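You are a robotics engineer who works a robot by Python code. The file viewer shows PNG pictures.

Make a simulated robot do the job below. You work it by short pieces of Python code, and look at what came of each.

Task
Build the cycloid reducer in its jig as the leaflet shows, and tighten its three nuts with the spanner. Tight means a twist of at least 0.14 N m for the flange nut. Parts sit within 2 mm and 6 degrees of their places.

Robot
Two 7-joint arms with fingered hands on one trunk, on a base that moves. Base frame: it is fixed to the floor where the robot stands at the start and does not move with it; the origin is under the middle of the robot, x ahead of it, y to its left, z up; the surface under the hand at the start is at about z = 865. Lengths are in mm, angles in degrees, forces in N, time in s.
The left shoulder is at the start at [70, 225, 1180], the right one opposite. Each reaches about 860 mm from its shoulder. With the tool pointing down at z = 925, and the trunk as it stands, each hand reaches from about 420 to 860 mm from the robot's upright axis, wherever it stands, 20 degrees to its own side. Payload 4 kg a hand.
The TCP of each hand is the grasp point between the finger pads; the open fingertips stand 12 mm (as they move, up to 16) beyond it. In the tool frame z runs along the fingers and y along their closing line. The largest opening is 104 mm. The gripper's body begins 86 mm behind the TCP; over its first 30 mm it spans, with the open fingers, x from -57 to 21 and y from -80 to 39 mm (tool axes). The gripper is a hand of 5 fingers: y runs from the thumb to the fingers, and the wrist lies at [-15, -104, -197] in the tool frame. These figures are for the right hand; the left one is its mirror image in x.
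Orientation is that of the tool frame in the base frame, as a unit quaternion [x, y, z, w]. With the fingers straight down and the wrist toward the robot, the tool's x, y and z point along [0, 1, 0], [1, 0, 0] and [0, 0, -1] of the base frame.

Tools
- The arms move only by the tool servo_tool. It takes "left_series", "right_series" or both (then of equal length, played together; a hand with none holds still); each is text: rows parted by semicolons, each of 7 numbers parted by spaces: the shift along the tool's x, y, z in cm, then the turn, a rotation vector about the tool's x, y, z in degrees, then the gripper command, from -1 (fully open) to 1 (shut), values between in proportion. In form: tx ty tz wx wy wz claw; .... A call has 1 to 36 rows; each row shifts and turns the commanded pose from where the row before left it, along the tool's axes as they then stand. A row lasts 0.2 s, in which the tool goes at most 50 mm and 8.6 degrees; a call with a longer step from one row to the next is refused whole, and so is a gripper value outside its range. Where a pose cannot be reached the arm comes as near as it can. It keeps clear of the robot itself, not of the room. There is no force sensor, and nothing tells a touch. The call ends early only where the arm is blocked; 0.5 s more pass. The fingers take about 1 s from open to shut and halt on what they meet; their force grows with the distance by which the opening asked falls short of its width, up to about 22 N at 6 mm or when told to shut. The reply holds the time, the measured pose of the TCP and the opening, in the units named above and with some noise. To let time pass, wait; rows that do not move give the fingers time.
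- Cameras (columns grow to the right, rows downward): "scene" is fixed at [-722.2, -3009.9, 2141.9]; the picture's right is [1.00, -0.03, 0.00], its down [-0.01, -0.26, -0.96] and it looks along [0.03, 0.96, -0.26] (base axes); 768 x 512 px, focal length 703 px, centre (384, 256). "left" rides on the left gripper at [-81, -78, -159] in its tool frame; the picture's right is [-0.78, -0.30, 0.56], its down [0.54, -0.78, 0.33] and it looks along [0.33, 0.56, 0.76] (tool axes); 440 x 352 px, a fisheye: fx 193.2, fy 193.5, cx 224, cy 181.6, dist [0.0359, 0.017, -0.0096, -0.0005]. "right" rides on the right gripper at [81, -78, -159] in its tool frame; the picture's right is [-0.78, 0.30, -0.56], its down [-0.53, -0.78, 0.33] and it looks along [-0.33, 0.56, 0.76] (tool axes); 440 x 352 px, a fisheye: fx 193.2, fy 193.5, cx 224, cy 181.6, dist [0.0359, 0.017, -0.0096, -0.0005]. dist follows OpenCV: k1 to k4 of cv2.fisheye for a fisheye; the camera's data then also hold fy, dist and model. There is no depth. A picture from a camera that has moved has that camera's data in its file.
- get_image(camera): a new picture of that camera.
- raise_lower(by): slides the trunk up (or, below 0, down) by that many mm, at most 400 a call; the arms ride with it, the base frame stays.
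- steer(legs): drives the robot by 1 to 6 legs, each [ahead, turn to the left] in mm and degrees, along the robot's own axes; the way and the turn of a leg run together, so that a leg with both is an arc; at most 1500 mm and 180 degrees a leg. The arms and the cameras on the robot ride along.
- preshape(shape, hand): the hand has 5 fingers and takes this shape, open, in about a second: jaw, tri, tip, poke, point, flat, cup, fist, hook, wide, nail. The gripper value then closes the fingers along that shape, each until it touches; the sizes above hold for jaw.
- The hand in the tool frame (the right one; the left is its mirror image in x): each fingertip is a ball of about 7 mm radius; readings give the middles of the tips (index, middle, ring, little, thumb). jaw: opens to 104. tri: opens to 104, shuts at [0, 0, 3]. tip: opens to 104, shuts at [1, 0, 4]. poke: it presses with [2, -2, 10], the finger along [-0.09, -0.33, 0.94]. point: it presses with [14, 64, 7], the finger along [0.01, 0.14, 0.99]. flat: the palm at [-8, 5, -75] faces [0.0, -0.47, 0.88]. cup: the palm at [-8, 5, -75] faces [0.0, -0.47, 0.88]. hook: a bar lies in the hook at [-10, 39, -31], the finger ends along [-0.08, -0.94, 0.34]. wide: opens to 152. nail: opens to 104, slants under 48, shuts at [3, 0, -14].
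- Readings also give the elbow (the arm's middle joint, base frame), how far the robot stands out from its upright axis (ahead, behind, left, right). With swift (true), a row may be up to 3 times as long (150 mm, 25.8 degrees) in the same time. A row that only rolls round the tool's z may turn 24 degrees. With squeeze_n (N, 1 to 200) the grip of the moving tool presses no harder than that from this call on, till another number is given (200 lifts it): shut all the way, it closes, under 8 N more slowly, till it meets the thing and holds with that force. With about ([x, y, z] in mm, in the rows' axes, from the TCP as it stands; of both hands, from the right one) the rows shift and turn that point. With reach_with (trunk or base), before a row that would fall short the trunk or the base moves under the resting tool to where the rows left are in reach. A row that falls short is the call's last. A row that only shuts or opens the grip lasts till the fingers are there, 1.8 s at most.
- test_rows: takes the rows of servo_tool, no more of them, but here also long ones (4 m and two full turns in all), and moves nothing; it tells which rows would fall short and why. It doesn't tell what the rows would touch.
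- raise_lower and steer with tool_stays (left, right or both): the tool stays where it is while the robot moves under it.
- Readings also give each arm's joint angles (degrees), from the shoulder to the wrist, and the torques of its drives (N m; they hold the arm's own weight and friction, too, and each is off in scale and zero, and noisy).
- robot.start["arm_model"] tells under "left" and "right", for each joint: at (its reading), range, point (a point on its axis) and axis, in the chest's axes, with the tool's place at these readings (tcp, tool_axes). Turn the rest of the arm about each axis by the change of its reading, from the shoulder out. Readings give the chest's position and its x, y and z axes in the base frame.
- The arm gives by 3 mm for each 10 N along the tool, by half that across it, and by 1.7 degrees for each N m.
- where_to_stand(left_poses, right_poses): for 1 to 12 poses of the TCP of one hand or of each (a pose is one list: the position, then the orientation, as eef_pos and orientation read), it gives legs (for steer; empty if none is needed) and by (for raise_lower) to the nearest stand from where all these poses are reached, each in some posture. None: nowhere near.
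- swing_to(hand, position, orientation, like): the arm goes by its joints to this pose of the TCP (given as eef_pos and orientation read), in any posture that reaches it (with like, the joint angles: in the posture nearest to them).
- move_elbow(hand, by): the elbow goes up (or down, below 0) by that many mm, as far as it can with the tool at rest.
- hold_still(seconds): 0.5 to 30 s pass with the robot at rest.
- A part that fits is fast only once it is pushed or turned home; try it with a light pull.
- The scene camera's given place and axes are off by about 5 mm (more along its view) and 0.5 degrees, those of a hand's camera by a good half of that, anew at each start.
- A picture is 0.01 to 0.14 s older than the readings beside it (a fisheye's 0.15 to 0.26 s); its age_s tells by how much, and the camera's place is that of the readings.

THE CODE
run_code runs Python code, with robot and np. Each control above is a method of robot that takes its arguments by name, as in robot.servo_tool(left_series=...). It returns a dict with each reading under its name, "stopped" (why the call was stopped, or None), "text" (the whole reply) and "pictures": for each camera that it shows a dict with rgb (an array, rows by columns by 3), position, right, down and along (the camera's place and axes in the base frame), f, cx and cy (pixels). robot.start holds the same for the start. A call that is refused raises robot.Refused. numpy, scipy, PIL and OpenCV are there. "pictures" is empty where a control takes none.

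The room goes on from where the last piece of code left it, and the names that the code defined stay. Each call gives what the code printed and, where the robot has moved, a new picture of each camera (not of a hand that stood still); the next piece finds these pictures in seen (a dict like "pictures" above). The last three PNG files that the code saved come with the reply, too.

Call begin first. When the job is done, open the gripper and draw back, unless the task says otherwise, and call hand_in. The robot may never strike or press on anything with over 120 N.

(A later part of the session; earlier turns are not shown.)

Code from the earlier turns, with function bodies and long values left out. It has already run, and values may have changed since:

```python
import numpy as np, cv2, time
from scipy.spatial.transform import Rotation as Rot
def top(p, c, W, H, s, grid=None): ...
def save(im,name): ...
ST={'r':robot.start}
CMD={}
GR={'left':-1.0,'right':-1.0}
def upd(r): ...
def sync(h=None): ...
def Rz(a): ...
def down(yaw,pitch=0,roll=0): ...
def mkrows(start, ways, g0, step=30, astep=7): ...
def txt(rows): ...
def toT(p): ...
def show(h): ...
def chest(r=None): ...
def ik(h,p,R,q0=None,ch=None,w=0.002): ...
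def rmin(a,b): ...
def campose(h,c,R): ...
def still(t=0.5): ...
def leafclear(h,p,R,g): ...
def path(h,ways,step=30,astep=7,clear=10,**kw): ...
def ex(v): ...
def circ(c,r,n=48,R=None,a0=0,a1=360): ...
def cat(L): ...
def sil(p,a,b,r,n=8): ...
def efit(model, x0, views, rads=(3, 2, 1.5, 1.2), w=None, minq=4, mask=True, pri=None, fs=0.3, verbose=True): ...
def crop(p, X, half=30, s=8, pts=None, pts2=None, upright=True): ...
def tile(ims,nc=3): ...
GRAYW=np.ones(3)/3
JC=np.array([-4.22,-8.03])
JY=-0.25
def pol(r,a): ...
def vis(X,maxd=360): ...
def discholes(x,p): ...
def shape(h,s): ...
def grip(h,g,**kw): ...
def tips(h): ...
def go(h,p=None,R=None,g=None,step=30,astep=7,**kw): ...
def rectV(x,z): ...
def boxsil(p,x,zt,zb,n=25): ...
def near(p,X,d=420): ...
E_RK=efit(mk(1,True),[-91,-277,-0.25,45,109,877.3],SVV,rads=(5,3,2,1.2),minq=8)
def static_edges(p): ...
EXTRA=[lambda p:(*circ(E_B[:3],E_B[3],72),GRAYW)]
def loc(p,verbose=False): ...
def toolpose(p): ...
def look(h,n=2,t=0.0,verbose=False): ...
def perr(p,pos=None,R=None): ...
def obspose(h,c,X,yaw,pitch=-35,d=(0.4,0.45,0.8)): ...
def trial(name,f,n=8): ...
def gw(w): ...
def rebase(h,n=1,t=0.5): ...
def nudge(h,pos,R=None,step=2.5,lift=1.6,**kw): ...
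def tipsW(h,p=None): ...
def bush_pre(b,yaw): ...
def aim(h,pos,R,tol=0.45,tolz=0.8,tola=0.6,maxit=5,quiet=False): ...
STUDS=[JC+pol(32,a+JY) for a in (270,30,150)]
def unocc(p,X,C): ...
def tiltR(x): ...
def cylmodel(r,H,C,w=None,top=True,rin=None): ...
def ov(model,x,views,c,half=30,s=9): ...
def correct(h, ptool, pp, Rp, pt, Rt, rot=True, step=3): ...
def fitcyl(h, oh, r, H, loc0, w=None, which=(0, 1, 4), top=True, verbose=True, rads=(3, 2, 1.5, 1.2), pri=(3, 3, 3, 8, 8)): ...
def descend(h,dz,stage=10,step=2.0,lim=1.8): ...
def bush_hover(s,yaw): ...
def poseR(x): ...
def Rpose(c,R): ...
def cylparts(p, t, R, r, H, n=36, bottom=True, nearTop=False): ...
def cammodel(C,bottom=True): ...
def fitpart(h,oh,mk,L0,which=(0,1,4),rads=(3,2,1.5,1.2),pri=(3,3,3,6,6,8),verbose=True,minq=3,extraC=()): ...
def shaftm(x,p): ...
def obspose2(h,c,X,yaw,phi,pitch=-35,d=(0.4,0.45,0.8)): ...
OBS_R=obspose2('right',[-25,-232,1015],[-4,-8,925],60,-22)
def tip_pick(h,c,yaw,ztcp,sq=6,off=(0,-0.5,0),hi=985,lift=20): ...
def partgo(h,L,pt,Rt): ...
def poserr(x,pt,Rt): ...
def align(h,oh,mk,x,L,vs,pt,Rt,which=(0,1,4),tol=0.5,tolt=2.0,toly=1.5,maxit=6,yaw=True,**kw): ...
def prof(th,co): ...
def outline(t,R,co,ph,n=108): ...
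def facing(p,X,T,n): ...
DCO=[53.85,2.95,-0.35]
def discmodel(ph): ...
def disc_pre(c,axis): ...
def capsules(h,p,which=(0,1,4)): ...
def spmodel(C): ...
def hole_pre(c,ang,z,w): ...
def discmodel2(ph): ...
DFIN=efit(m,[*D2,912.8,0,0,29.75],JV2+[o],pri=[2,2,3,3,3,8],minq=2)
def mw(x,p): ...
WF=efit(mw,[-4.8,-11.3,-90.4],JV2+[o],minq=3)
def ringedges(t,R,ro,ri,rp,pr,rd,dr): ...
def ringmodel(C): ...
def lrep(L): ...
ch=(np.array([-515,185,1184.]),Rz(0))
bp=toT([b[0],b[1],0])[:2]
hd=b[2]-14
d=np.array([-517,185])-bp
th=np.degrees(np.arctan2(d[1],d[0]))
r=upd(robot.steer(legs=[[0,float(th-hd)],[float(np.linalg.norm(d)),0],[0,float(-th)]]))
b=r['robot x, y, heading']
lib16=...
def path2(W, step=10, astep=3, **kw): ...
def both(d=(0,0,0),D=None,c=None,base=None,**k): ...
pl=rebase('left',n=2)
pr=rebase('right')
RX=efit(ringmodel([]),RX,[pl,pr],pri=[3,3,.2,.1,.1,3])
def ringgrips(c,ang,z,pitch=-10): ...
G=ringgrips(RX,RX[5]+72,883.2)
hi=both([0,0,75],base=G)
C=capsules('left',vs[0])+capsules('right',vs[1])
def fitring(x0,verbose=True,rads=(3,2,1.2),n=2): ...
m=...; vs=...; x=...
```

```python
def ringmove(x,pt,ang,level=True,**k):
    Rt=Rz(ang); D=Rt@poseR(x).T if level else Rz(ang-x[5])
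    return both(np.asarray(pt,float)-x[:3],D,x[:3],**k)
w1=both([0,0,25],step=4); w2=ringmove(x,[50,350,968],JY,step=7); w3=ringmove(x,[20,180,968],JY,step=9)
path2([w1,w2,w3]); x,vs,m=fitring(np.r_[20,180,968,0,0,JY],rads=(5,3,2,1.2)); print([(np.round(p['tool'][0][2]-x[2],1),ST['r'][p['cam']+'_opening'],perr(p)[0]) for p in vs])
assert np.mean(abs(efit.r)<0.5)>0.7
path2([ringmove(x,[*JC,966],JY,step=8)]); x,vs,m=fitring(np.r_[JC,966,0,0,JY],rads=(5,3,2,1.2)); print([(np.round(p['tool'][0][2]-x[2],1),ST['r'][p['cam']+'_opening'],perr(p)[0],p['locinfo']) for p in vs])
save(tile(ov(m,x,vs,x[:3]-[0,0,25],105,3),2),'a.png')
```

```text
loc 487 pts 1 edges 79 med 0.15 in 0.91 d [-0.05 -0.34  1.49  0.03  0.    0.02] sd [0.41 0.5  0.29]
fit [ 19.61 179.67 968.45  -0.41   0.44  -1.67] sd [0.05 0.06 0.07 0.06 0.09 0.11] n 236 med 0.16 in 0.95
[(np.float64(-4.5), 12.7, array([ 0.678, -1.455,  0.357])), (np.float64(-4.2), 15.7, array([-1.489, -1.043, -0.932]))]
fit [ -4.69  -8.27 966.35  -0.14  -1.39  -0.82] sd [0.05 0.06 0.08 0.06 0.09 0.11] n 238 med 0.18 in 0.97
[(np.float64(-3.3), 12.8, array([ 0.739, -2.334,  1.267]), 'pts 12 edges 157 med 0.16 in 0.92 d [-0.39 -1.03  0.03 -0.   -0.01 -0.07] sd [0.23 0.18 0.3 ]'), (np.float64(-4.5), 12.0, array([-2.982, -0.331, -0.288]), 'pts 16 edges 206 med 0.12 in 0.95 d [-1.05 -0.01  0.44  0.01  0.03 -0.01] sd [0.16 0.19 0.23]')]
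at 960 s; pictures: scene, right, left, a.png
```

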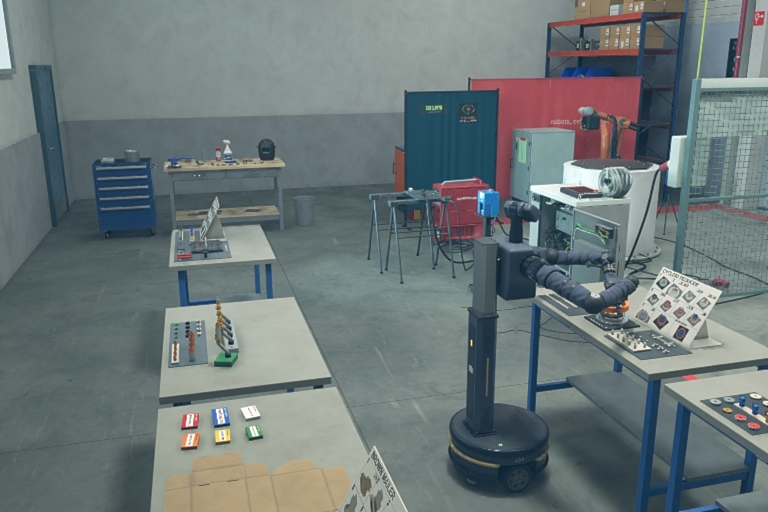

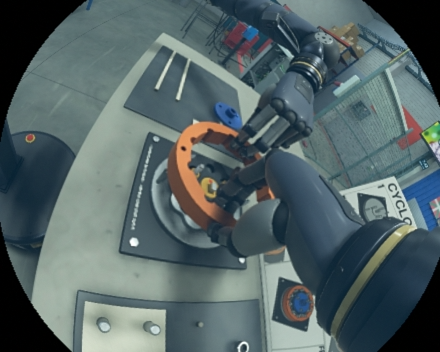

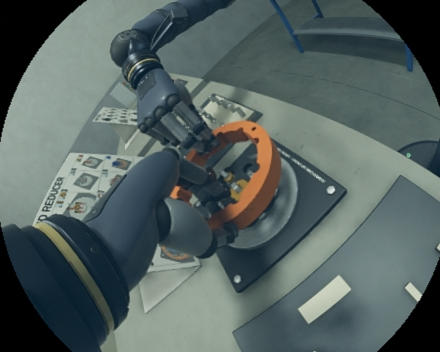

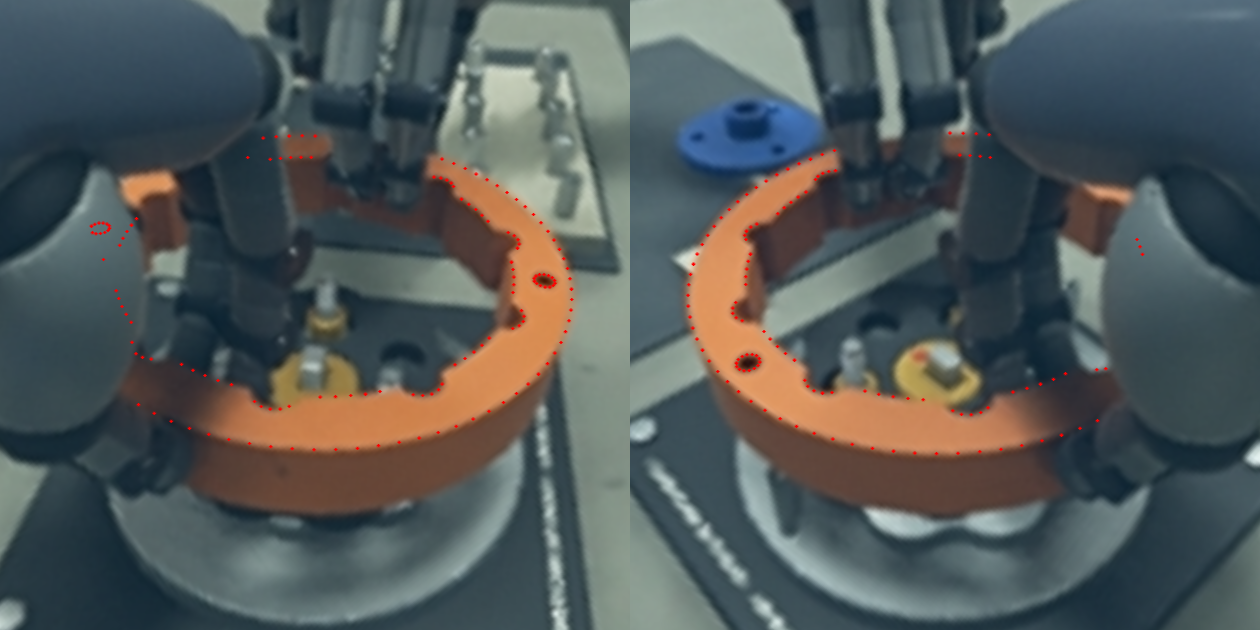

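```python
RC0=np.array([-4.25,-8.07])
def holeerr(x):
    R=poseR(x); return np.array([(x[:3]+R@[sg*70.2,0,-26])-np.r_[RC0+pol(sg*70.2,JY),918] for sg in (1,-1)])
path2([ringmove(x,[*RC0,951],JY,step=3)]); x,vs,m=fitring(np.r_[RC0,951,0,0,JY]); print(holeerr(x))
for i in range(7):
    lev=np.hypot(x[3],x[4])>0.6; w=ringmove(x,[*RC0,947.3],JY,level=lev,step=2)
    if abs(x[2]-947.3)<1.5: path2([both([0,0,2.0],base=w,step=3),{},w])
    else: path2([w])
    x,vs,m=fitring(np.r_[RC0,947.3,0,0,JY],verbose=False); E=holeerr(x); print(np.round(x,2),np.round(E,2).tolist())
    if np.hypot(E[:,0],E[:,1]).max()<0.4: break
save(tile(ov(m,x,vs,x[:3]-[0,0,25],105,3),2),'a.png')
```

```text
fit [ -3.45  -8.94 950.32  -0.22   0.05   0.04] sd [0.05 0.06 0.07 0.06 0.09 0.11] n 239 med 0.15 in 0.96
[[ 0.783 -0.61   6.267]
 [ 0.782 -1.331  6.379]]
[ -3.92  -7.87 946.79  -0.56   0.08  -0.32] [[0.29, -0.15, 2.69], [0.29, 0.03, 2.89]]
at 964 s; pictures: scene, right, left, a.png
```

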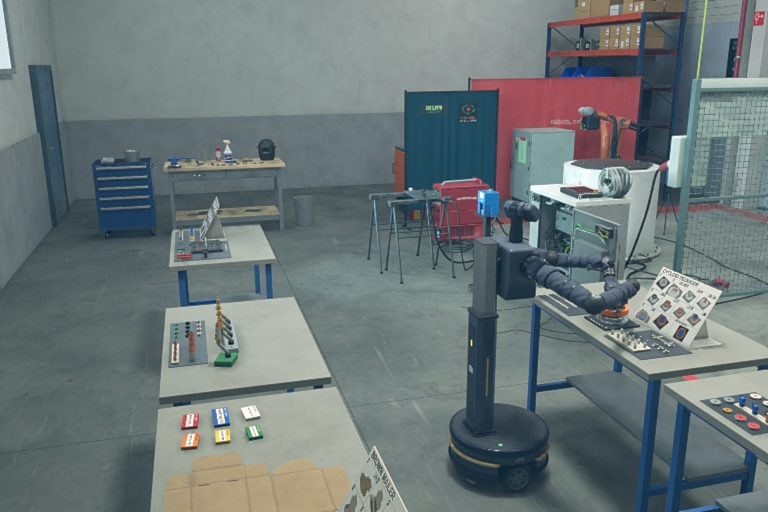

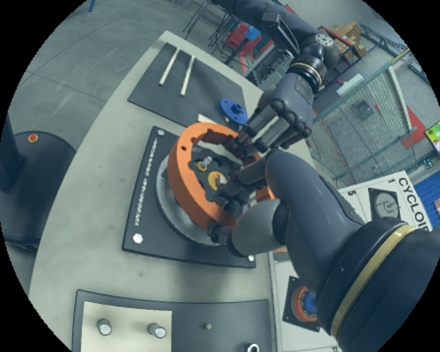

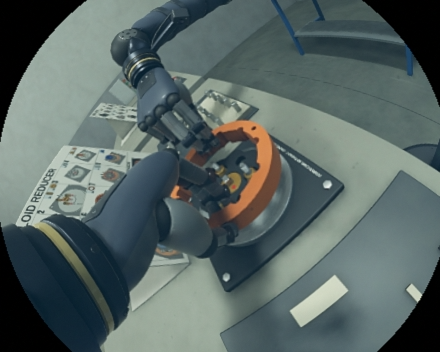

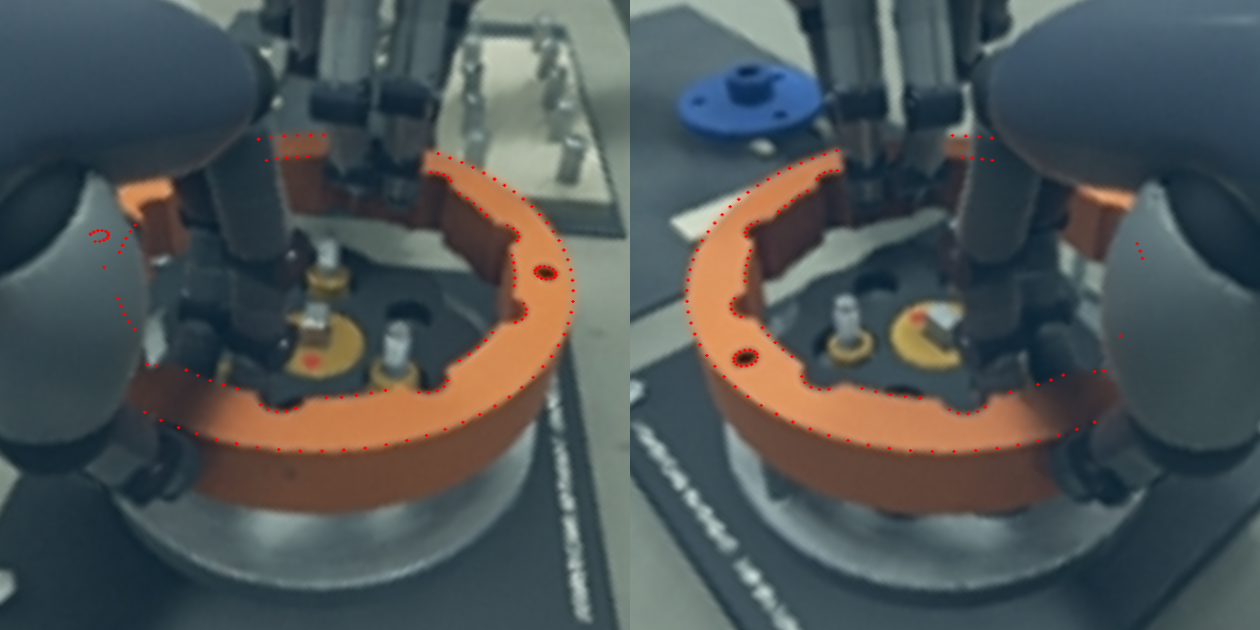

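```python
for zt in (941.5,937,932,928):
    path2([ringmove(x,[*RC0,zt],JY,level=False,step=1.4)]); x,vs,m=fitring(np.r_[RC0,zt+0.5,0,0,JY],verbose=False); E=holeerr(x)
    print(np.round(x,2),np.round(E,2).tolist(),[(round(float(p['tool'][0][2]-x[2]),1),ST['r'][p['cam']+'_opening'],np.round(perr(p)[0],1).tolist()) for p in vs])
    if x[2]>zt+1.4 or np.hypot(x[3],x[4])>1.3: print('RESIST'); break
save(tile(ov(m,x,vs,x[:3]-[0,0,15],105,3),2),'a.png')
```

```text
[ -4.19  -8.05 942.9    0.01   0.7   -0.2 ] [[-0.27, 0.08, -1.96], [-0.26, -0.04, -0.24]] [(-4.1, 11.9, [1.9, -2.7, 1.1]), (-4.3, 12.9, [-1.6, -1.9, -0.1])]
[ -4.5   -7.82 936.82  -0.56   0.34  -0.37] [[-0.41, -0.15, -7.59], [-0.41, 0.15, -6.76]] [(-4.0, 11.1, [1.4, -2.5, 1.0]), (-4.0, 13.2, [-1.9, -1.4, 0.0])]
[ -4.44  -7.68 932.09  -0.69  -0.11  -0.34] [[-0.14, -0.03, -11.78], [-0.14, 0.19, -12.05]] [(-3.8, 10.7, [1.3, -2.5, 1.3]), (-3.8, 13.0, [-1.8, -0.6, 0.2])]
[ -3.95  -7.9  928.    -0.19   0.12  -0.16] [[0.25, 0.19, -16.15], [0.25, -0.03, -15.85]] [(-4.0, 12.5, [1.8, -2.1, 1.1]), (-4.1, 13.0, [-1.1, -0.7, -0.1])]
at 970 s; pictures: scene, right, left, a.png
```

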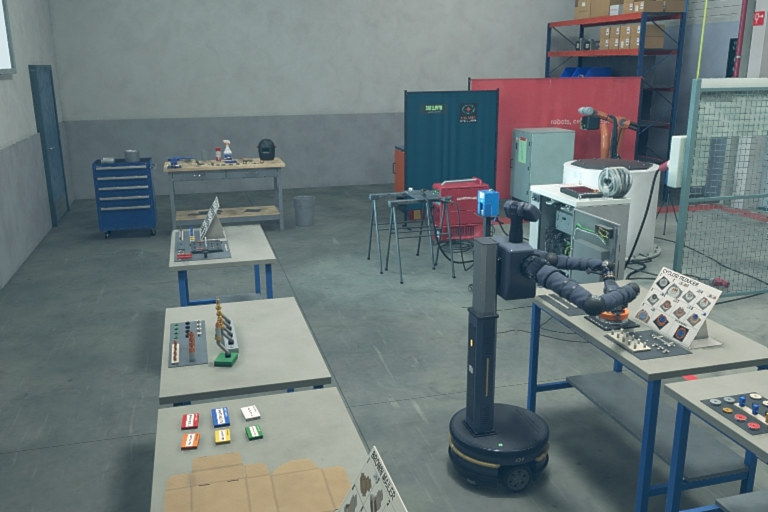

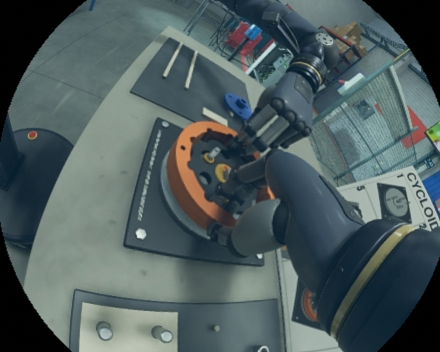

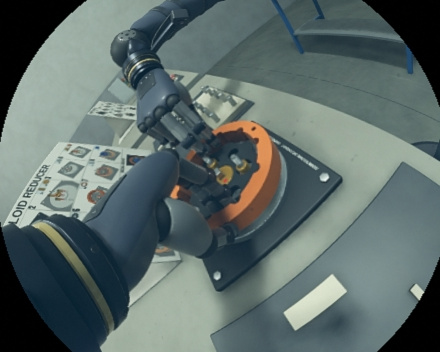

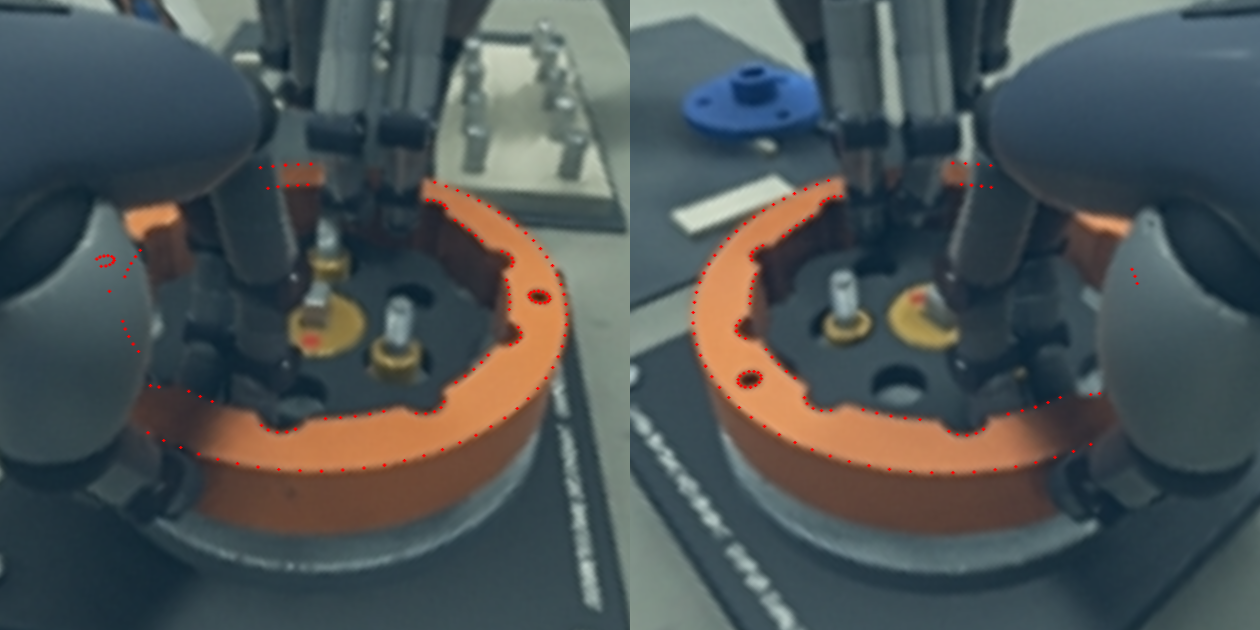

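```python
path2([{'g':gw(23)}]); still(1)
path2([both([0,0,20],step=4),both([0,0,50],step=10)])
x,vs,m=fitring(np.r_[RC0,912.5,0,0,JY],rads=(5,3,2,1.2)); RFIN=x.copy()
save(tile(ov(m,x,vs,x[:3],105,3),2),'a.png')
```

```text
fit [ -3.94  -7.91 912.48  -0.03   0.32  -0.14] sd [0.05 0.05 0.07 0.06 0.09 0.12] n 305 med 0.18 in 0.93
at 977 s; pictures: scene, right, left, a.png
```

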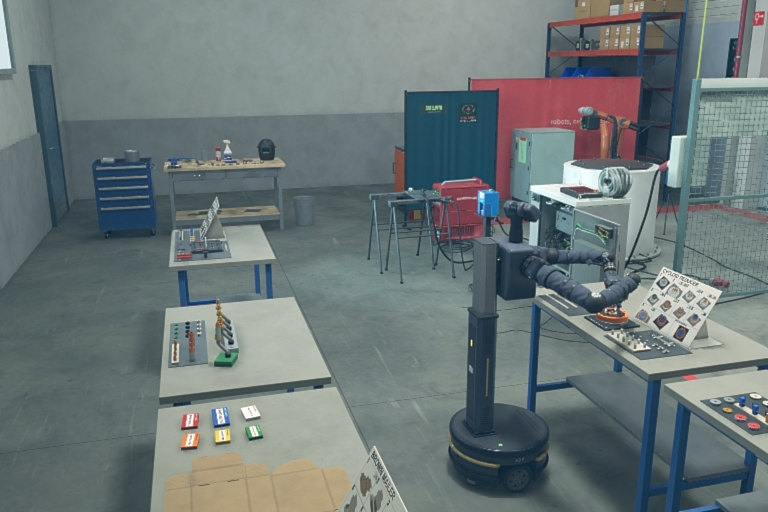

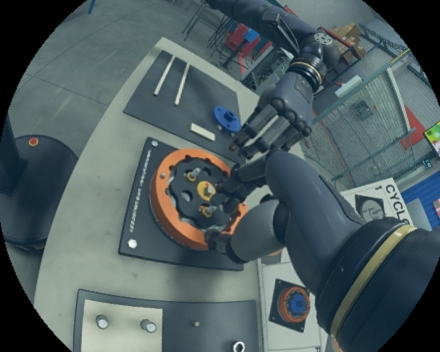

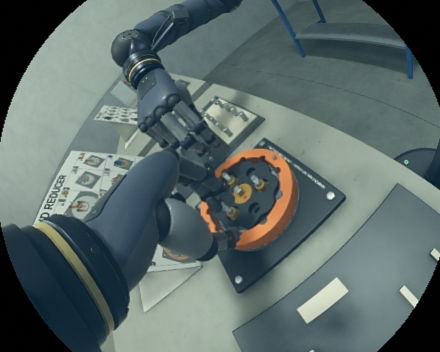

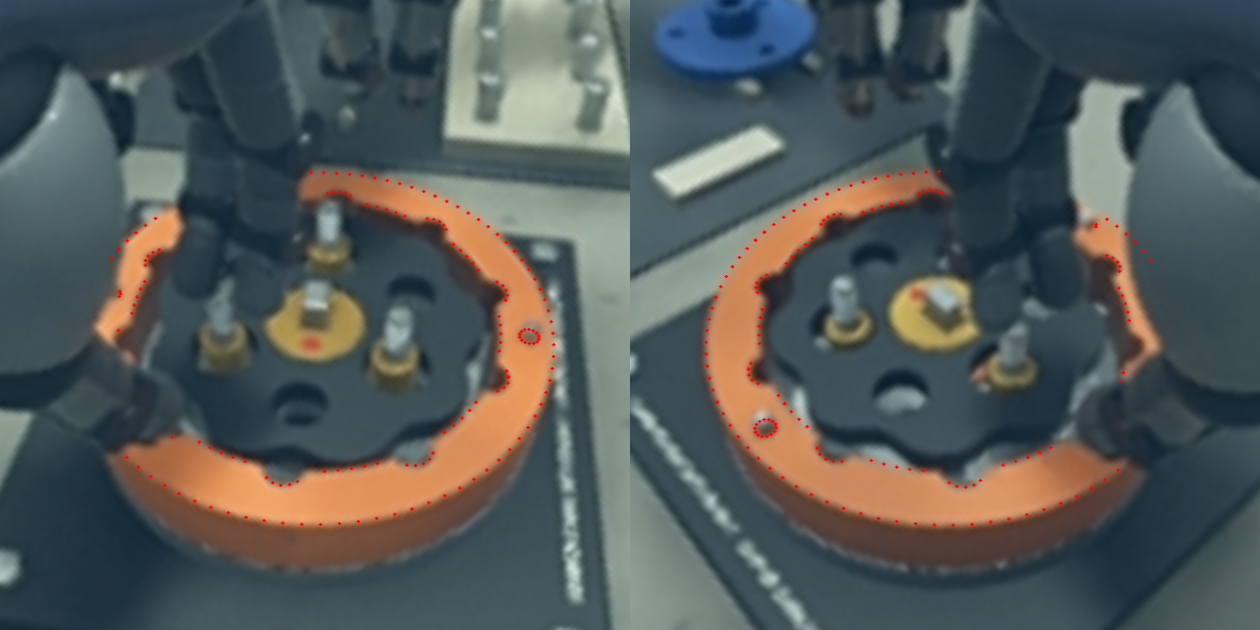

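```python
EXTRA.clear()
for h in ('left','right'): rebase(h)
path2([{'left':(np.array([-50,330,1030.]),down(-50)),'right':(np.array([-60,-90,1030.]),down(40)),'g':1.0}],step=25,astep=6)
b=ST['r']['robot x, y, heading']; bp=toT([b[0],b[1],0])[:2]; hd=b[2]-14; d=bp-np.array([-575,-15]); th=np.degrees(np.arctan2(d[1],d[0]))
r=upd(robot.steer(legs=[[0,float(th-hd)],[-float(np.linalg.norm(d)),0],[0,float(-th)]])); sync(); b=r['robot x, y, heading']; print(toT([b[0],b[1],0])[:2],b[2]-14,chest()[0])
rebase('left'); go('left',[-60,300,1030],down(-40)); rebase('right')
JV3=[]
for c,y in (((-5,-10,1150),20),((-60,-50,1140),50),((-60,40,1140),10),((30,-40,1150),50)):
    p,R=campose('right',c,down(y)); go('right',p,R); JV3.append(look('right',t=0.5,n=3))
PV=[]
for c,y in (((-130,-150,1100),0),((-90,-220,1100),10),((-150,-260,1090),0),((-90,-320,1100),10),((-160,-340,1090),-10),((-60,-400,1100),10)):
    p,R=campose('right',c,down(y)); go('right',p,R); PV.append(look('right',t=0.5,n=2))
RFIN=efit(ringmodel([]),RFIN,JV3,pri=[3,3,3,3,3,3]); m=discmodel2(0)([]); DFIN=efit(m,DFIN,JV3,pri=[2,2,3,3,3,8],minq=2)
save(tile([top(JV3[0],[*JC,912.6],170,170,4.5,10),top(PV[1],[-90,-275,901],130,170,4.5,10)],2),'a.png')
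```

```text
[-576.233  -12.055] 3.1000000000000014 [-575.625  -14.164 1179.7  ]
loc 507 pts 4 edges 83 med 0.10 in 1.00 d [-1.05  0.03 -1.08 -0.06 -0.09  0.13] sd [0.43 0.42 0.53]
Traceback (most recent call last):
  File "code93", line 10, in <module>
    p,R=campose('right',c,down(y)); go('right',p,R); JV3.append(look('right',t=0.5,n=3))
                                    ~~^^^^^^^^^^^^^
  File "code17", line 13, in path
    if c<clear: raise RuntimeError('leaflet clearance %.0f at %s'%(c,pp))
                ^^^^^^^^^^^^^^^^^^^^^^^^^^^^^^^^^^^^^^^^^^^^^^^^^^^^^^^^^
RuntimeError: leaflet clearance 6 at [142.187 -32.314 991.   ]
at 999 s; pictures: scene, right, left
```

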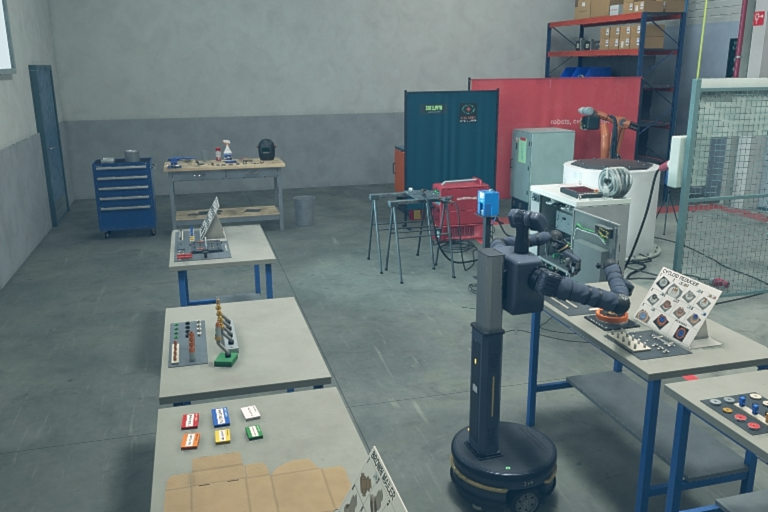

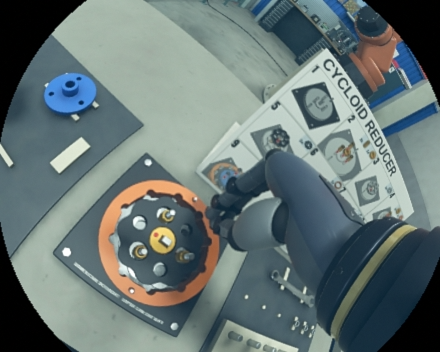

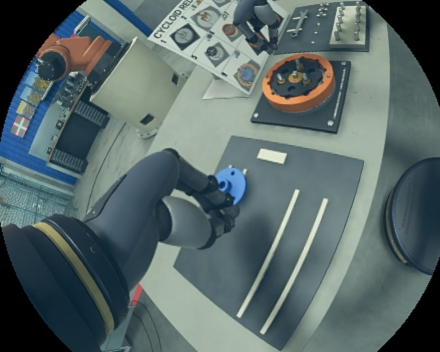

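```python
p,R=campose('right',(-20,-70,1150),down(30)); go('right',p,R); JV3.append(look('right',t=0.5,n=3))
PV=[]
for c,y in (((-130,-150,1110),0),((-90,-220,1100),10),((-150,-260,1100),0),((-90,-320,1100),10),((-160,-340,1100),-10),((-60,-400,1100),10)):
    p,R=campose('right',c,down(y)); go('right',p,R); PV.append(look('right',t=0.5,n=2))
RFIN=efit(ringmodel([]),RFIN,JV3,pri=[3,3,3,3,3,3]); m=discmodel2(0)([]); DFIN=efit(m,DFIN,JV3,pri=[2,2,3,3,3,8],minq=2)
def mw(x,p):
    X,T=outline(np.r_[x[:2],898.5],Rz(x[2]),DCO,np.radians(20),240); u=np.ones(len(X),bool)
    for z in (912.8,907,902.8):
        k=(z-X[:,2])/(p['position'][2]-X[:,2]); Q0=X[:,:2]+k[:,None]*(p['position'][:2]-X[:,:2]); Q=Q0-DFIN[:2]
        u&=(np.hypot(*Q.T)>prof(np.arctan2(Q[:,1],Q[:,0])-np.radians(DFIN[5]),DCO)+1.8)&(np.hypot(*(Q0-JC).T)<60)
    return X,T,GRAYW,u
WF=efit(mw,WF,JV3,minq=3,rads=(1.5,1.2))
save(tile([top(JV3[0],[*JC,912.6],170,170,4.2,10),top(PV[1],[-90,-265,901],150,120,4.2,10)],2),'a.png')
```

```text
fit [ -3.89  -8.03 912.49   0.15  -0.09  -0.24] sd [0.04 0.04 0.06 0.1  0.11 0.05] n 853 med 0.15 in 0.93
fit [ -4.21  -5.5  912.31  -0.42   1.32  29.88] sd [0.04 0.04 0.08 0.16 0.17 0.06] n 896 med 0.31 in 0.64
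fit [ -4.77 -11.57 -90.6 ] sd [0.06 0.06 0.17] n 196 med 0.26 in 0.75
at 1012 s; pictures: scene, right, a.png
```

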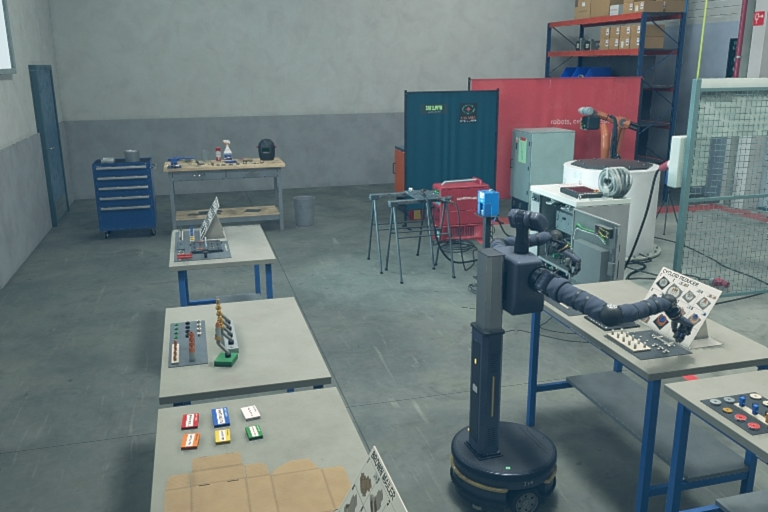

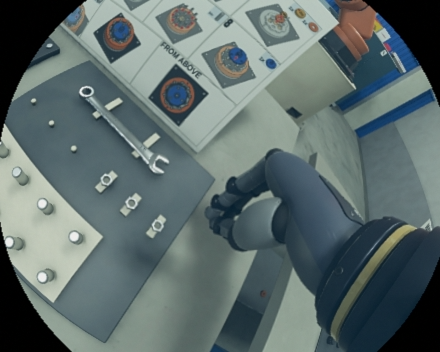

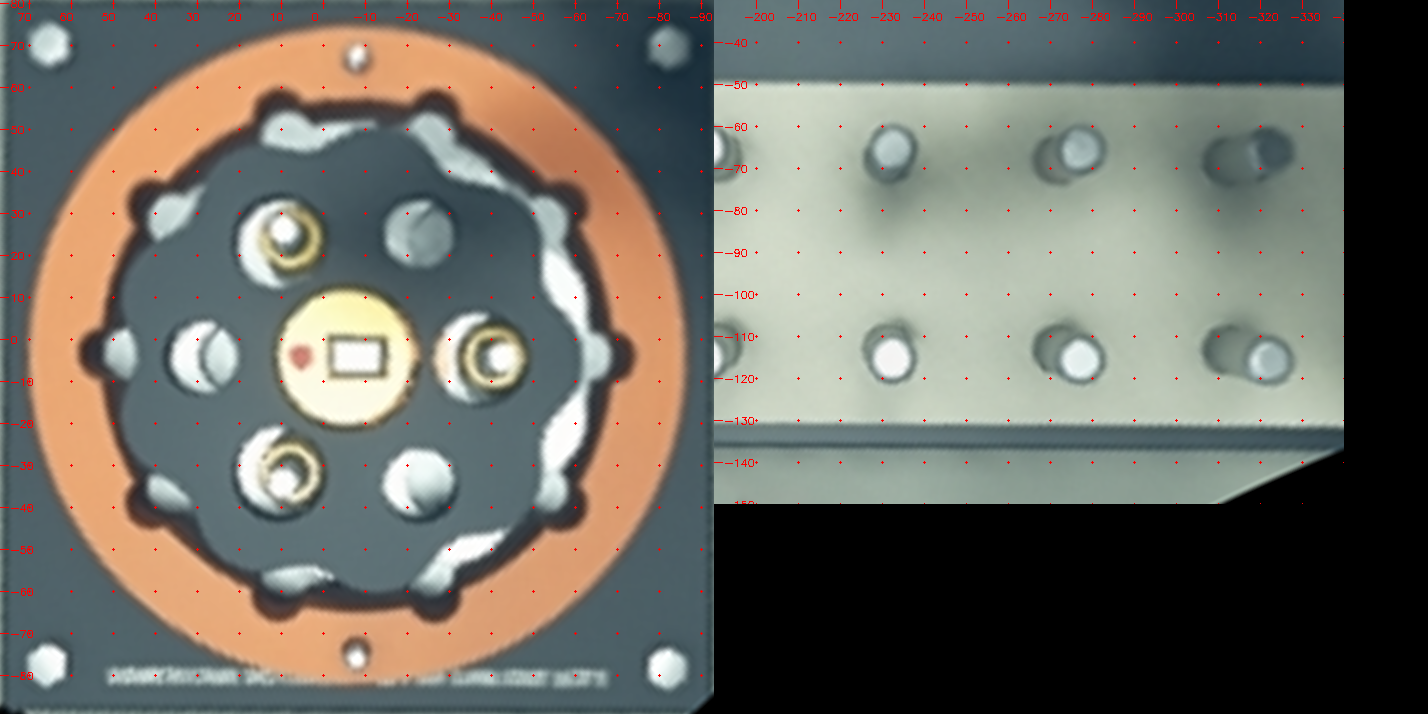

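```python
def cyc(c,ang,ph):
    X,_=outline(np.r_[c,0],Rz(ang),[53.85,2.95,-0.35],np.radians(ph),1440); return X[:,:2]
def pockets(RF,DF,WF_):
    out=[]; Dk=cyc(DF[:2],DF[5],0); Wh=cyc(WF_[:2],WF_[2],20); g=np.stack(np.meshgrid(*[np.arange(-1.5,1.51,0.05)]*2),-1).reshape(-1,2)
    for k in range(10):
        a=18+36*k+RF[5]; c=RF[:2]+pol(60,a); Q=c+g; e=pol(1,a)
        arc=c+np.array([pol(6.5,a+t) for t in np.linspace(-78,78,40)])
        f=lambda P_:np.linalg.norm(Q[:,None]-P_[np.linalg.norm(P_-c,axis=1)<12][None],axis=2).min(1)-6
        d1,d2,d3=f(arc),f(Dk),f(Wh); cl=np.minimum(d1,np.minimum(d2,d3)); j=np.argmax(cl); j0=len(g)//2
        out.append((Q[j],cl[j])); print(k,round(a),np.round(c,1),'best off',np.round(g[j],2),'room %.2f'%cl[j],'at centre: dark %.2f white %.2f'%(d2[j0],d3[j0]))
    return out
DFIN[:2]=[-4.4,-5.55]; WF=np.array([-4.6,-11.55,-90.8])
POK=pockets(RFIN,DFIN,WF)
RACK=[E_RK[:2]+(Rz(E_RK[2])@[sx*25,45*(2-k),0])[:2] for sx in (1,-1) for k in range(5)]
RINGEDGE=lambda p:(lambda m:(m[0][::2],m[1][::2],m[2][::2]))(ringmodel([])(RFIN,p)); EXTRA[:]=[RINGEDGE]
OBS_L=obspose('left',np.array([0,215,1010.]),[-4,-8,925],-60); print(OBS_L[0])
rebase('left'); path('left',[(OBS_L[0]+[0,30,60],OBS_L[1]),(OBS_L[0],None)]); o=look('left',t=0.5,verbose=True)
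rebase('right'); go('right',[-60,-260,975],down(10)); shape('right','tip'); grip('right',gw(22))
p0,p=tip_pick('right',RACK[0],10,899.5,sq=5,hi=960,lift=20)
a,R=p['tool']; save(tile([crop(p0,np.r_[RACK[0],893],30,8,tipsW('right',p0)[[0,4]],circ(np.r_[RACK[0],901.3],6,16)[0]),crop(p,a-[0,0,12],30,8,tipsW('right',p)[[0,4]])],2),'a.png')
```

```text
0 18 [53.3 10.3] best off [-0.4  -0.15] room 0.58 at centre: dark 0.98 white 1.60
1 54 [31.6 40.4] best off [-0.35 -0.45] room 0.63 at centre: dark 1.15 white 1.39
2 90 [-3.6 52. ] best off [ 0.  -0.3] room 0.57 at centre: dark 0.87 white 1.08
3 126 [-39.   40.7] best off [-0.15  0.1 ] room 0.32 at centre: dark 0.14 white 0.60
4 162 [-60.9  10.7] best off [-0.3  -0.15] room 0.16 at centre: dark -0.15 white 0.14
5 198 [-61.  -26.3] best off [-0.4  0. ] room 0.06 at centre: dark -0.25 white -0.33
6 234 [-39.4 -56.4] best off [-0.45 -0.4 ] room -0.10 at centre: dark -0.19 white -0.69
7 270 [ -4.1 -68. ] best off [-0.05 -0.4 ] room 0.10 at centre: dark 0.03 white -0.30
8 306 [ 31.2 -56.7] best off [ 0.05 -0.1 ] room 0.39 at centre: dark 0.29 white 0.92
9 342 [ 53.1 -26.8] best off [-0.1   0.05] room 0.51 at centre: dark 0.63 white 1.53
[137.138 106.207 924.658]
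loc 520 pts 49 edges 218 med 0.11 in 0.94 d [-0.72 -0.67  0.3  -0.17 -0.02  0.  ] sd [0.18 0.1  0.18]
aim right 1 [ 0.59  0.67 -0.48] [0.06 0.03 0.1 ]
aim right 3 [-0.24  0.07 -0.25] [0.06 0.02 0.09]
at [ 0.698 -0.094 -0.243] [0.055 0.028 0.094]
7.9 [[1.2, 10.6, 4.5], [-8.3, -3.3, -55.4], [0.0, -11.4, 3.2]]
6.4 [[1.2, 10.6, 4.5], [-7.7, -2.7, -56.5], [0.0, -11.4, 3.2]]
at 1036 s; pictures: scene, right, left, a.png
```

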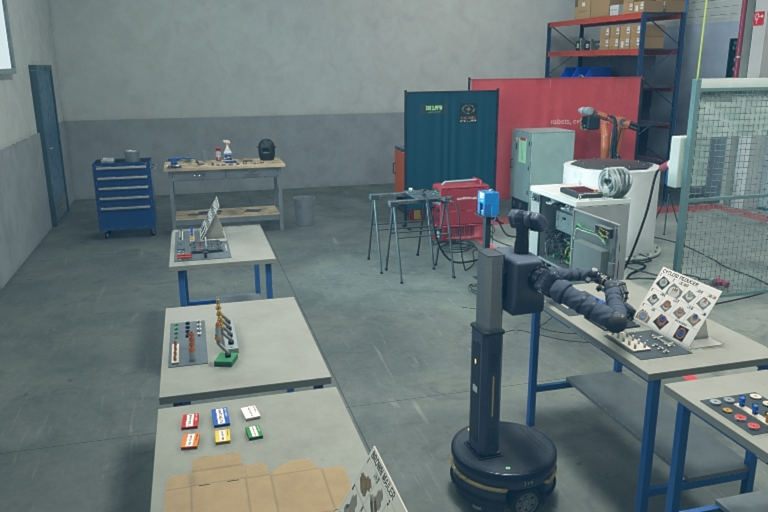

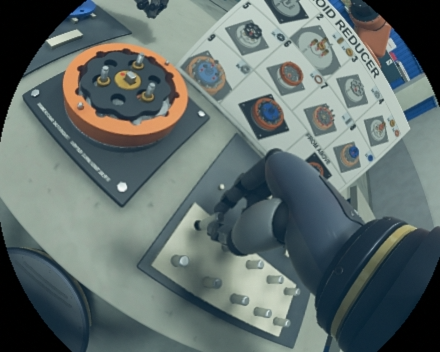

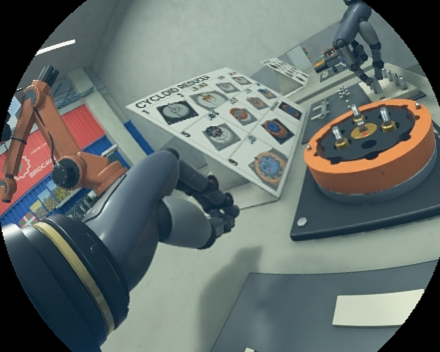

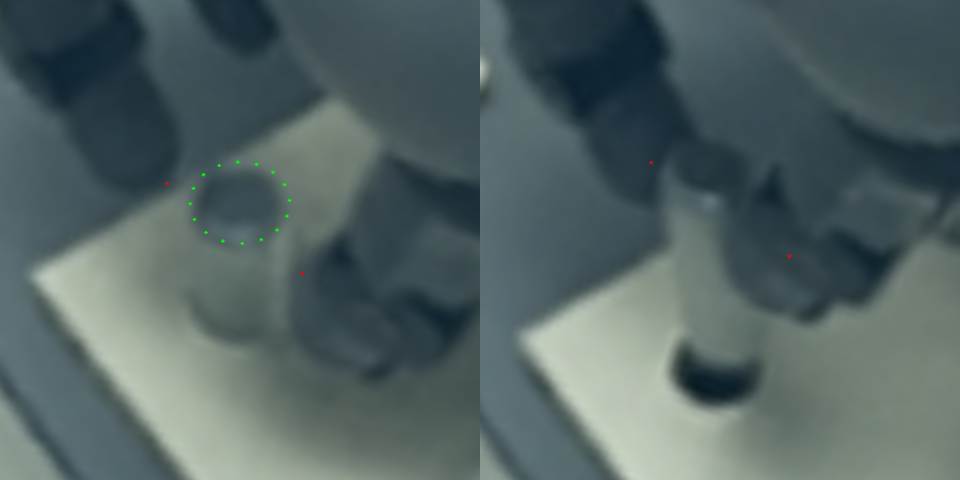

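```python
def fclear(c,yaw,zc,obst,w=22):
    best=1e9
    for sg,r in ((1,7.5),(-1,8.8)):
        for dy,dz in ((0,0),(4,-4),(5,8),(10,16),(13,26)):
            q=c+pol(sg*(w/2+7.5+dy),yaw)
            for oc,orr,ot in obst:
                dh=max(0,np.linalg.norm(q-oc)-orr); best=min(best,np.hypot(dh,max(0,zc+dz-ot))-r)
    return best
PC=[RFIN[:2]+pol(60,18+36*k+RFIN[5]) for k in range(10)]
PYAW=[]
for k in range(10):
    ob=[(s_,4,932.5) for s_ in STUDS]+[(RC0+pol(70.2,a_),3,918.5) for a_ in (JY,JY+180)]+[(PC[j],6,922.5) for j in range(10) if j!=k]
    cl={y:round(fclear(PC[k],y,922,ob),1) for y in range(0,91,10)}; print(k,cl)
def pin_over(k,yaw,zb=925):
    R=down(yaw); t=np.r_[PC[k],zb+34.2]
    path('right',[([*CMD['right'][0][:2],978],None),([t[0],t[1],978],R),(t,R,None,8)],step=25,astep=6)
pin_over(1,40)
p=rebase('right',n=4); o=look('left',n=4); a,R=p['tool']; c=a+R@[0,0,18]
pts=np.vstack([circ(a+R@[0,-0.4,-1.8],6,12)[0],circ(a+R@[0,-0.4,34.2],6,12)[0]])
save(tile([crop(p,c,32,9,pts),crop(o,c,32,9,pts)],2),'a.png'); print(tips('right')[[0,4]].tolist())
```

```text
0 {0: np.float64(-6.2), 10: np.float64(-6.0), 20: np.float64(-3.3), 30: np.float64(0.4), 40: np.float64(4.4), 50: np.float64(8.4), 60: np.float64(6.0), 70: np.float64(2.8), 80: np.float64(0.6), 90: np.float64(-0.2)}
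1 {0: np.float64(2.4), 10: np.float64(5.5), 20: np.float64(9.1), 30: np.float64(11.3), 40: np.float64(7.3), 50: np.float64(3.3), 60: np.float64(-0.7), 70: np.float64(-3.0), 80: np.float64(-3.1), 90: np.float64(-1.4)}
2 {0: np.float64(2.3), 10: np.float64(0.3), 20: np.float64(-0.2), 30: np.float64(1.0), 40: np.float64(3.6), 50: np.float64(6.9), 60: np.float64(10.6), 70: np.float64(13.1), 80: np.float64(16.0), 90: np.float64(19.1)}
3 {0: np.float64(3.6), 10: np.float64(1.6), 20: np.float64(1.1), 30: np.float64(2.3), 40: np.float64(1.3), 50: np.float64(-0.1), 60: np.float64(0.1), 70: np.float64(1.9), 80: np.float64(1.6), 90: np.float64(-1.9)}
4 {0: np.float64(-5.4), 10: np.float64(-2.6), 20: np.float64(1.2), 30: np.float64(-2.4), 40: np.float64(-6.3), 50: np.float64(-8.8), 60: np.float64(-8.8), 70: np.float64(-5.4), 80: np.float64(-1.5), 90: np.float64(-0.2)}
5 {0: np.float64(7.8), 10: np.float64(10.8), 20: np.float64(13.7), 30: np.float64(10.1), 40: np.float64(7.3), 50: np.float64(6.3), 60: np.float64(7.3), 70: np.float64(4.1), 80: np.float64(1.9), 90: np.float64(1.1)}
6 {0: np.float64(3.7), 10: np.float64(3.4), 20: np.float64(1.1), 30: np.float64(1.0), 40: np.float64(3.3), 50: np.float64(7.1), 60: np.float64(11.7), 70: np.float64(16.1), 80: np.float64(13.3), 90: np.float64(9.5)}
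7 {0: np.float64(2.4), 10: np.float64(1.6), 20: np.float64(1.1), 30: np.float64(2.3), 40: np.float64(4.9), 50: np.float64(6.7), 60: np.float64(2.7), 70: np.float64(-1.3), 80: np.float64(-5.0), 90: np.float64(-7.0)}
8 {0: np.float64(2.3), 10: np.float64(0.3), 20: np.float64(-0.2), 30: np.float64(1.0), 40: np.float64(2.6), 50: np.float64(1.2), 60: np.float64(1.4), 70: np.float64(3.2), 80: np.float64(6.1), 90: np.float64(9.6)}
9 {0: np.float64(9.2), 10: np.float64(6.1), 20: np.float64(3.0), 30: np.float64(-0.7), 40: np.float64(-4.6), 50: np.float64(-7.5), 60: np.float64(-7.5), 70: np.float64(-4.7), 80: np.float64(-0.8), 90: np.float64(1.1)}
[[1.2, 10.6, 4.5], [1.4, -11.6, 2.8]]
at 1040 s; pictures: scene, right, a.png
```

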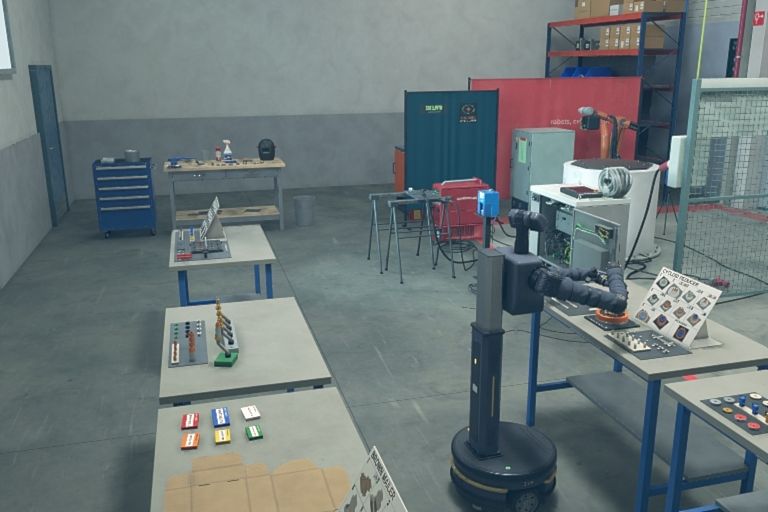

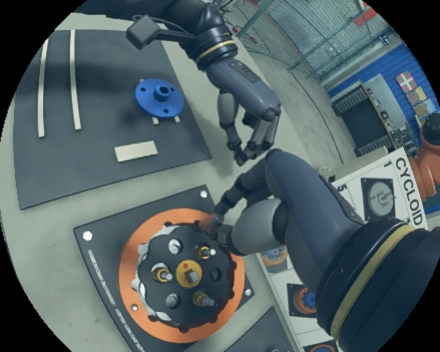

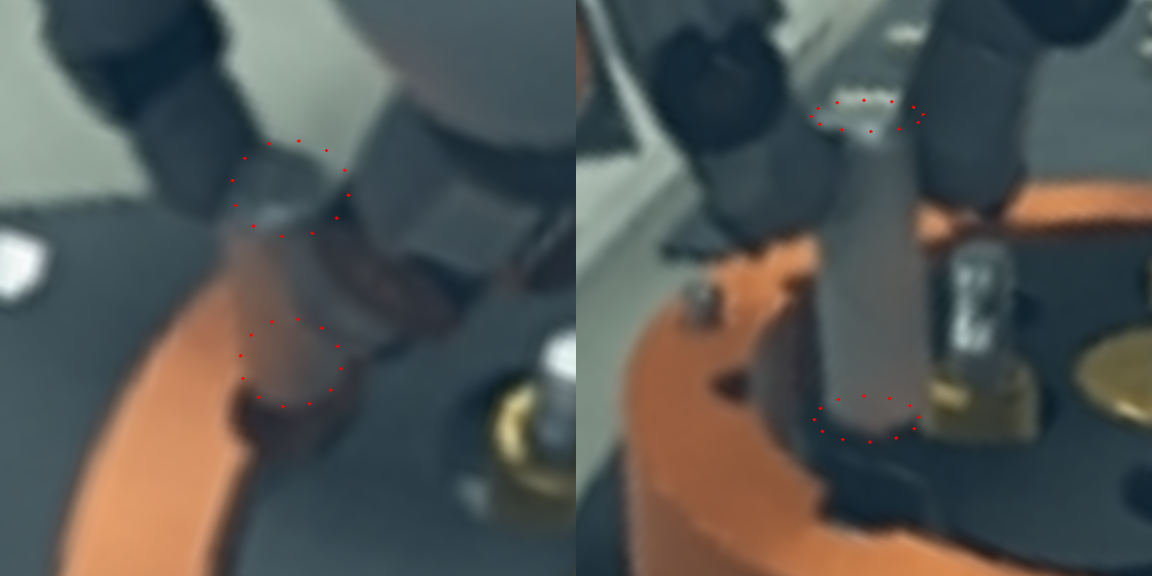

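```python
def pinmodel(C):
    def m(x,p):
        R=tiltR(x[3:5]); b=np.array(x[:3]); n=R[:,2]
        X1,T1=sil(p,b+n*2.0,b+n*30,5.9,18); X2,T2=circ(b+n*0.5,5.7,28,R); X3,T3=circ(b+n*36,4.6,20,R)
        v=p['position']-b; v=v-(v@n)*n; v/=np.linalg.norm(v)
        X,T=cat([(X1,T1),(X2,T2),(X3,T3)]); U=np.r_[np.ones(len(X1),bool),(X2-b)@v>1.5,(X3-b-36*n)@v<0.5]
        return X,T,None,U&unocc(p,X,C)
    return m
def fitpin(L0,rads=(2,1.5,1.2),pri=(1.5,1.5,1.5,3,3),verbose=False):
    p=rebase('right',n=3); o=look('left',n=3); a,R=p['tool']; t=np.degrees(Rot.from_matrix(rmin(np.array([0,0,1.]),R@L0[1])).as_rotvec())
    m=pinmodel(capsules('right',p,(0,4))); x=efit(m,[*(a+R@L0[0]),t[0],t[1]],[p,o],rads=rads,mask=False,pri=pri,minq=2,verbose=verbose)
    return x,(R.T@(x[:3]-a),R.T@tiltR(x[3:5])[:,2]),[p,o],m
LP0=(np.array([0,-0.4,34.2]),np.array([0,0,-1.]))
x,L,vs,m=fitpin(LP0,rads=(3,2,1.5,1.2),verbose=True); print(L); ims=ov(m,x,vs,x[:3]+[0,0,12],28,6)
tg=POK[1][0]
for i in range(3):
    correct('right',vs[0]['tool'],x[:3],tiltR(x[3:5]),[*tg,916],np.eye(3),rot=False)
    x,L,vs,m=fitpin(L,verbose=True); print(L,x[:2]-tg)
save(tile(ims+ov(m,x,vs,x[:3]+[0,0,12],28,6),4),'a.png')
```

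```text
fit [ 31.22  38.55 924.7   -2.54   3.22] sd [0.11 0.12 0.11 0.42 0.37] n 87 med 0.20 in 0.89
(array([ 0.543, -1.605, 32.956]), array([-0.004,  0.072, -0.997]))
fit [ 32.63  40.57 915.8   -2.97   2.58] sd [0.11 0.13 0.11 0.39 0.36] n 87 med 0.14 in 0.89
(array([ 0.219, -1.527, 33.526]), array([ 0.009,  0.068, -0.998])) [1.397 0.656]
fit [ 30.91  39.17 916.82  -3.13   3.26] sd [0.12 0.15 0.11 0.47 0.37] n 85 med 0.23 in 0.84
(array([ 0.202, -1.793, 33.392]), array([ 0.003,  0.079, -0.997])) [-0.323 -0.737]
fit [ 31.24  39.7  915.31  -2.92   2.97] sd [0.12 0.16 0.1  0.46 0.36] n 88 med 0.22 in 0.82
(array([ 0.049, -1.716, 33.612]), array([ 0.004,  0.073, -0.997])) [ 0.008 -0.208]
at 1044 s; pictures: scene, right, a.png
```

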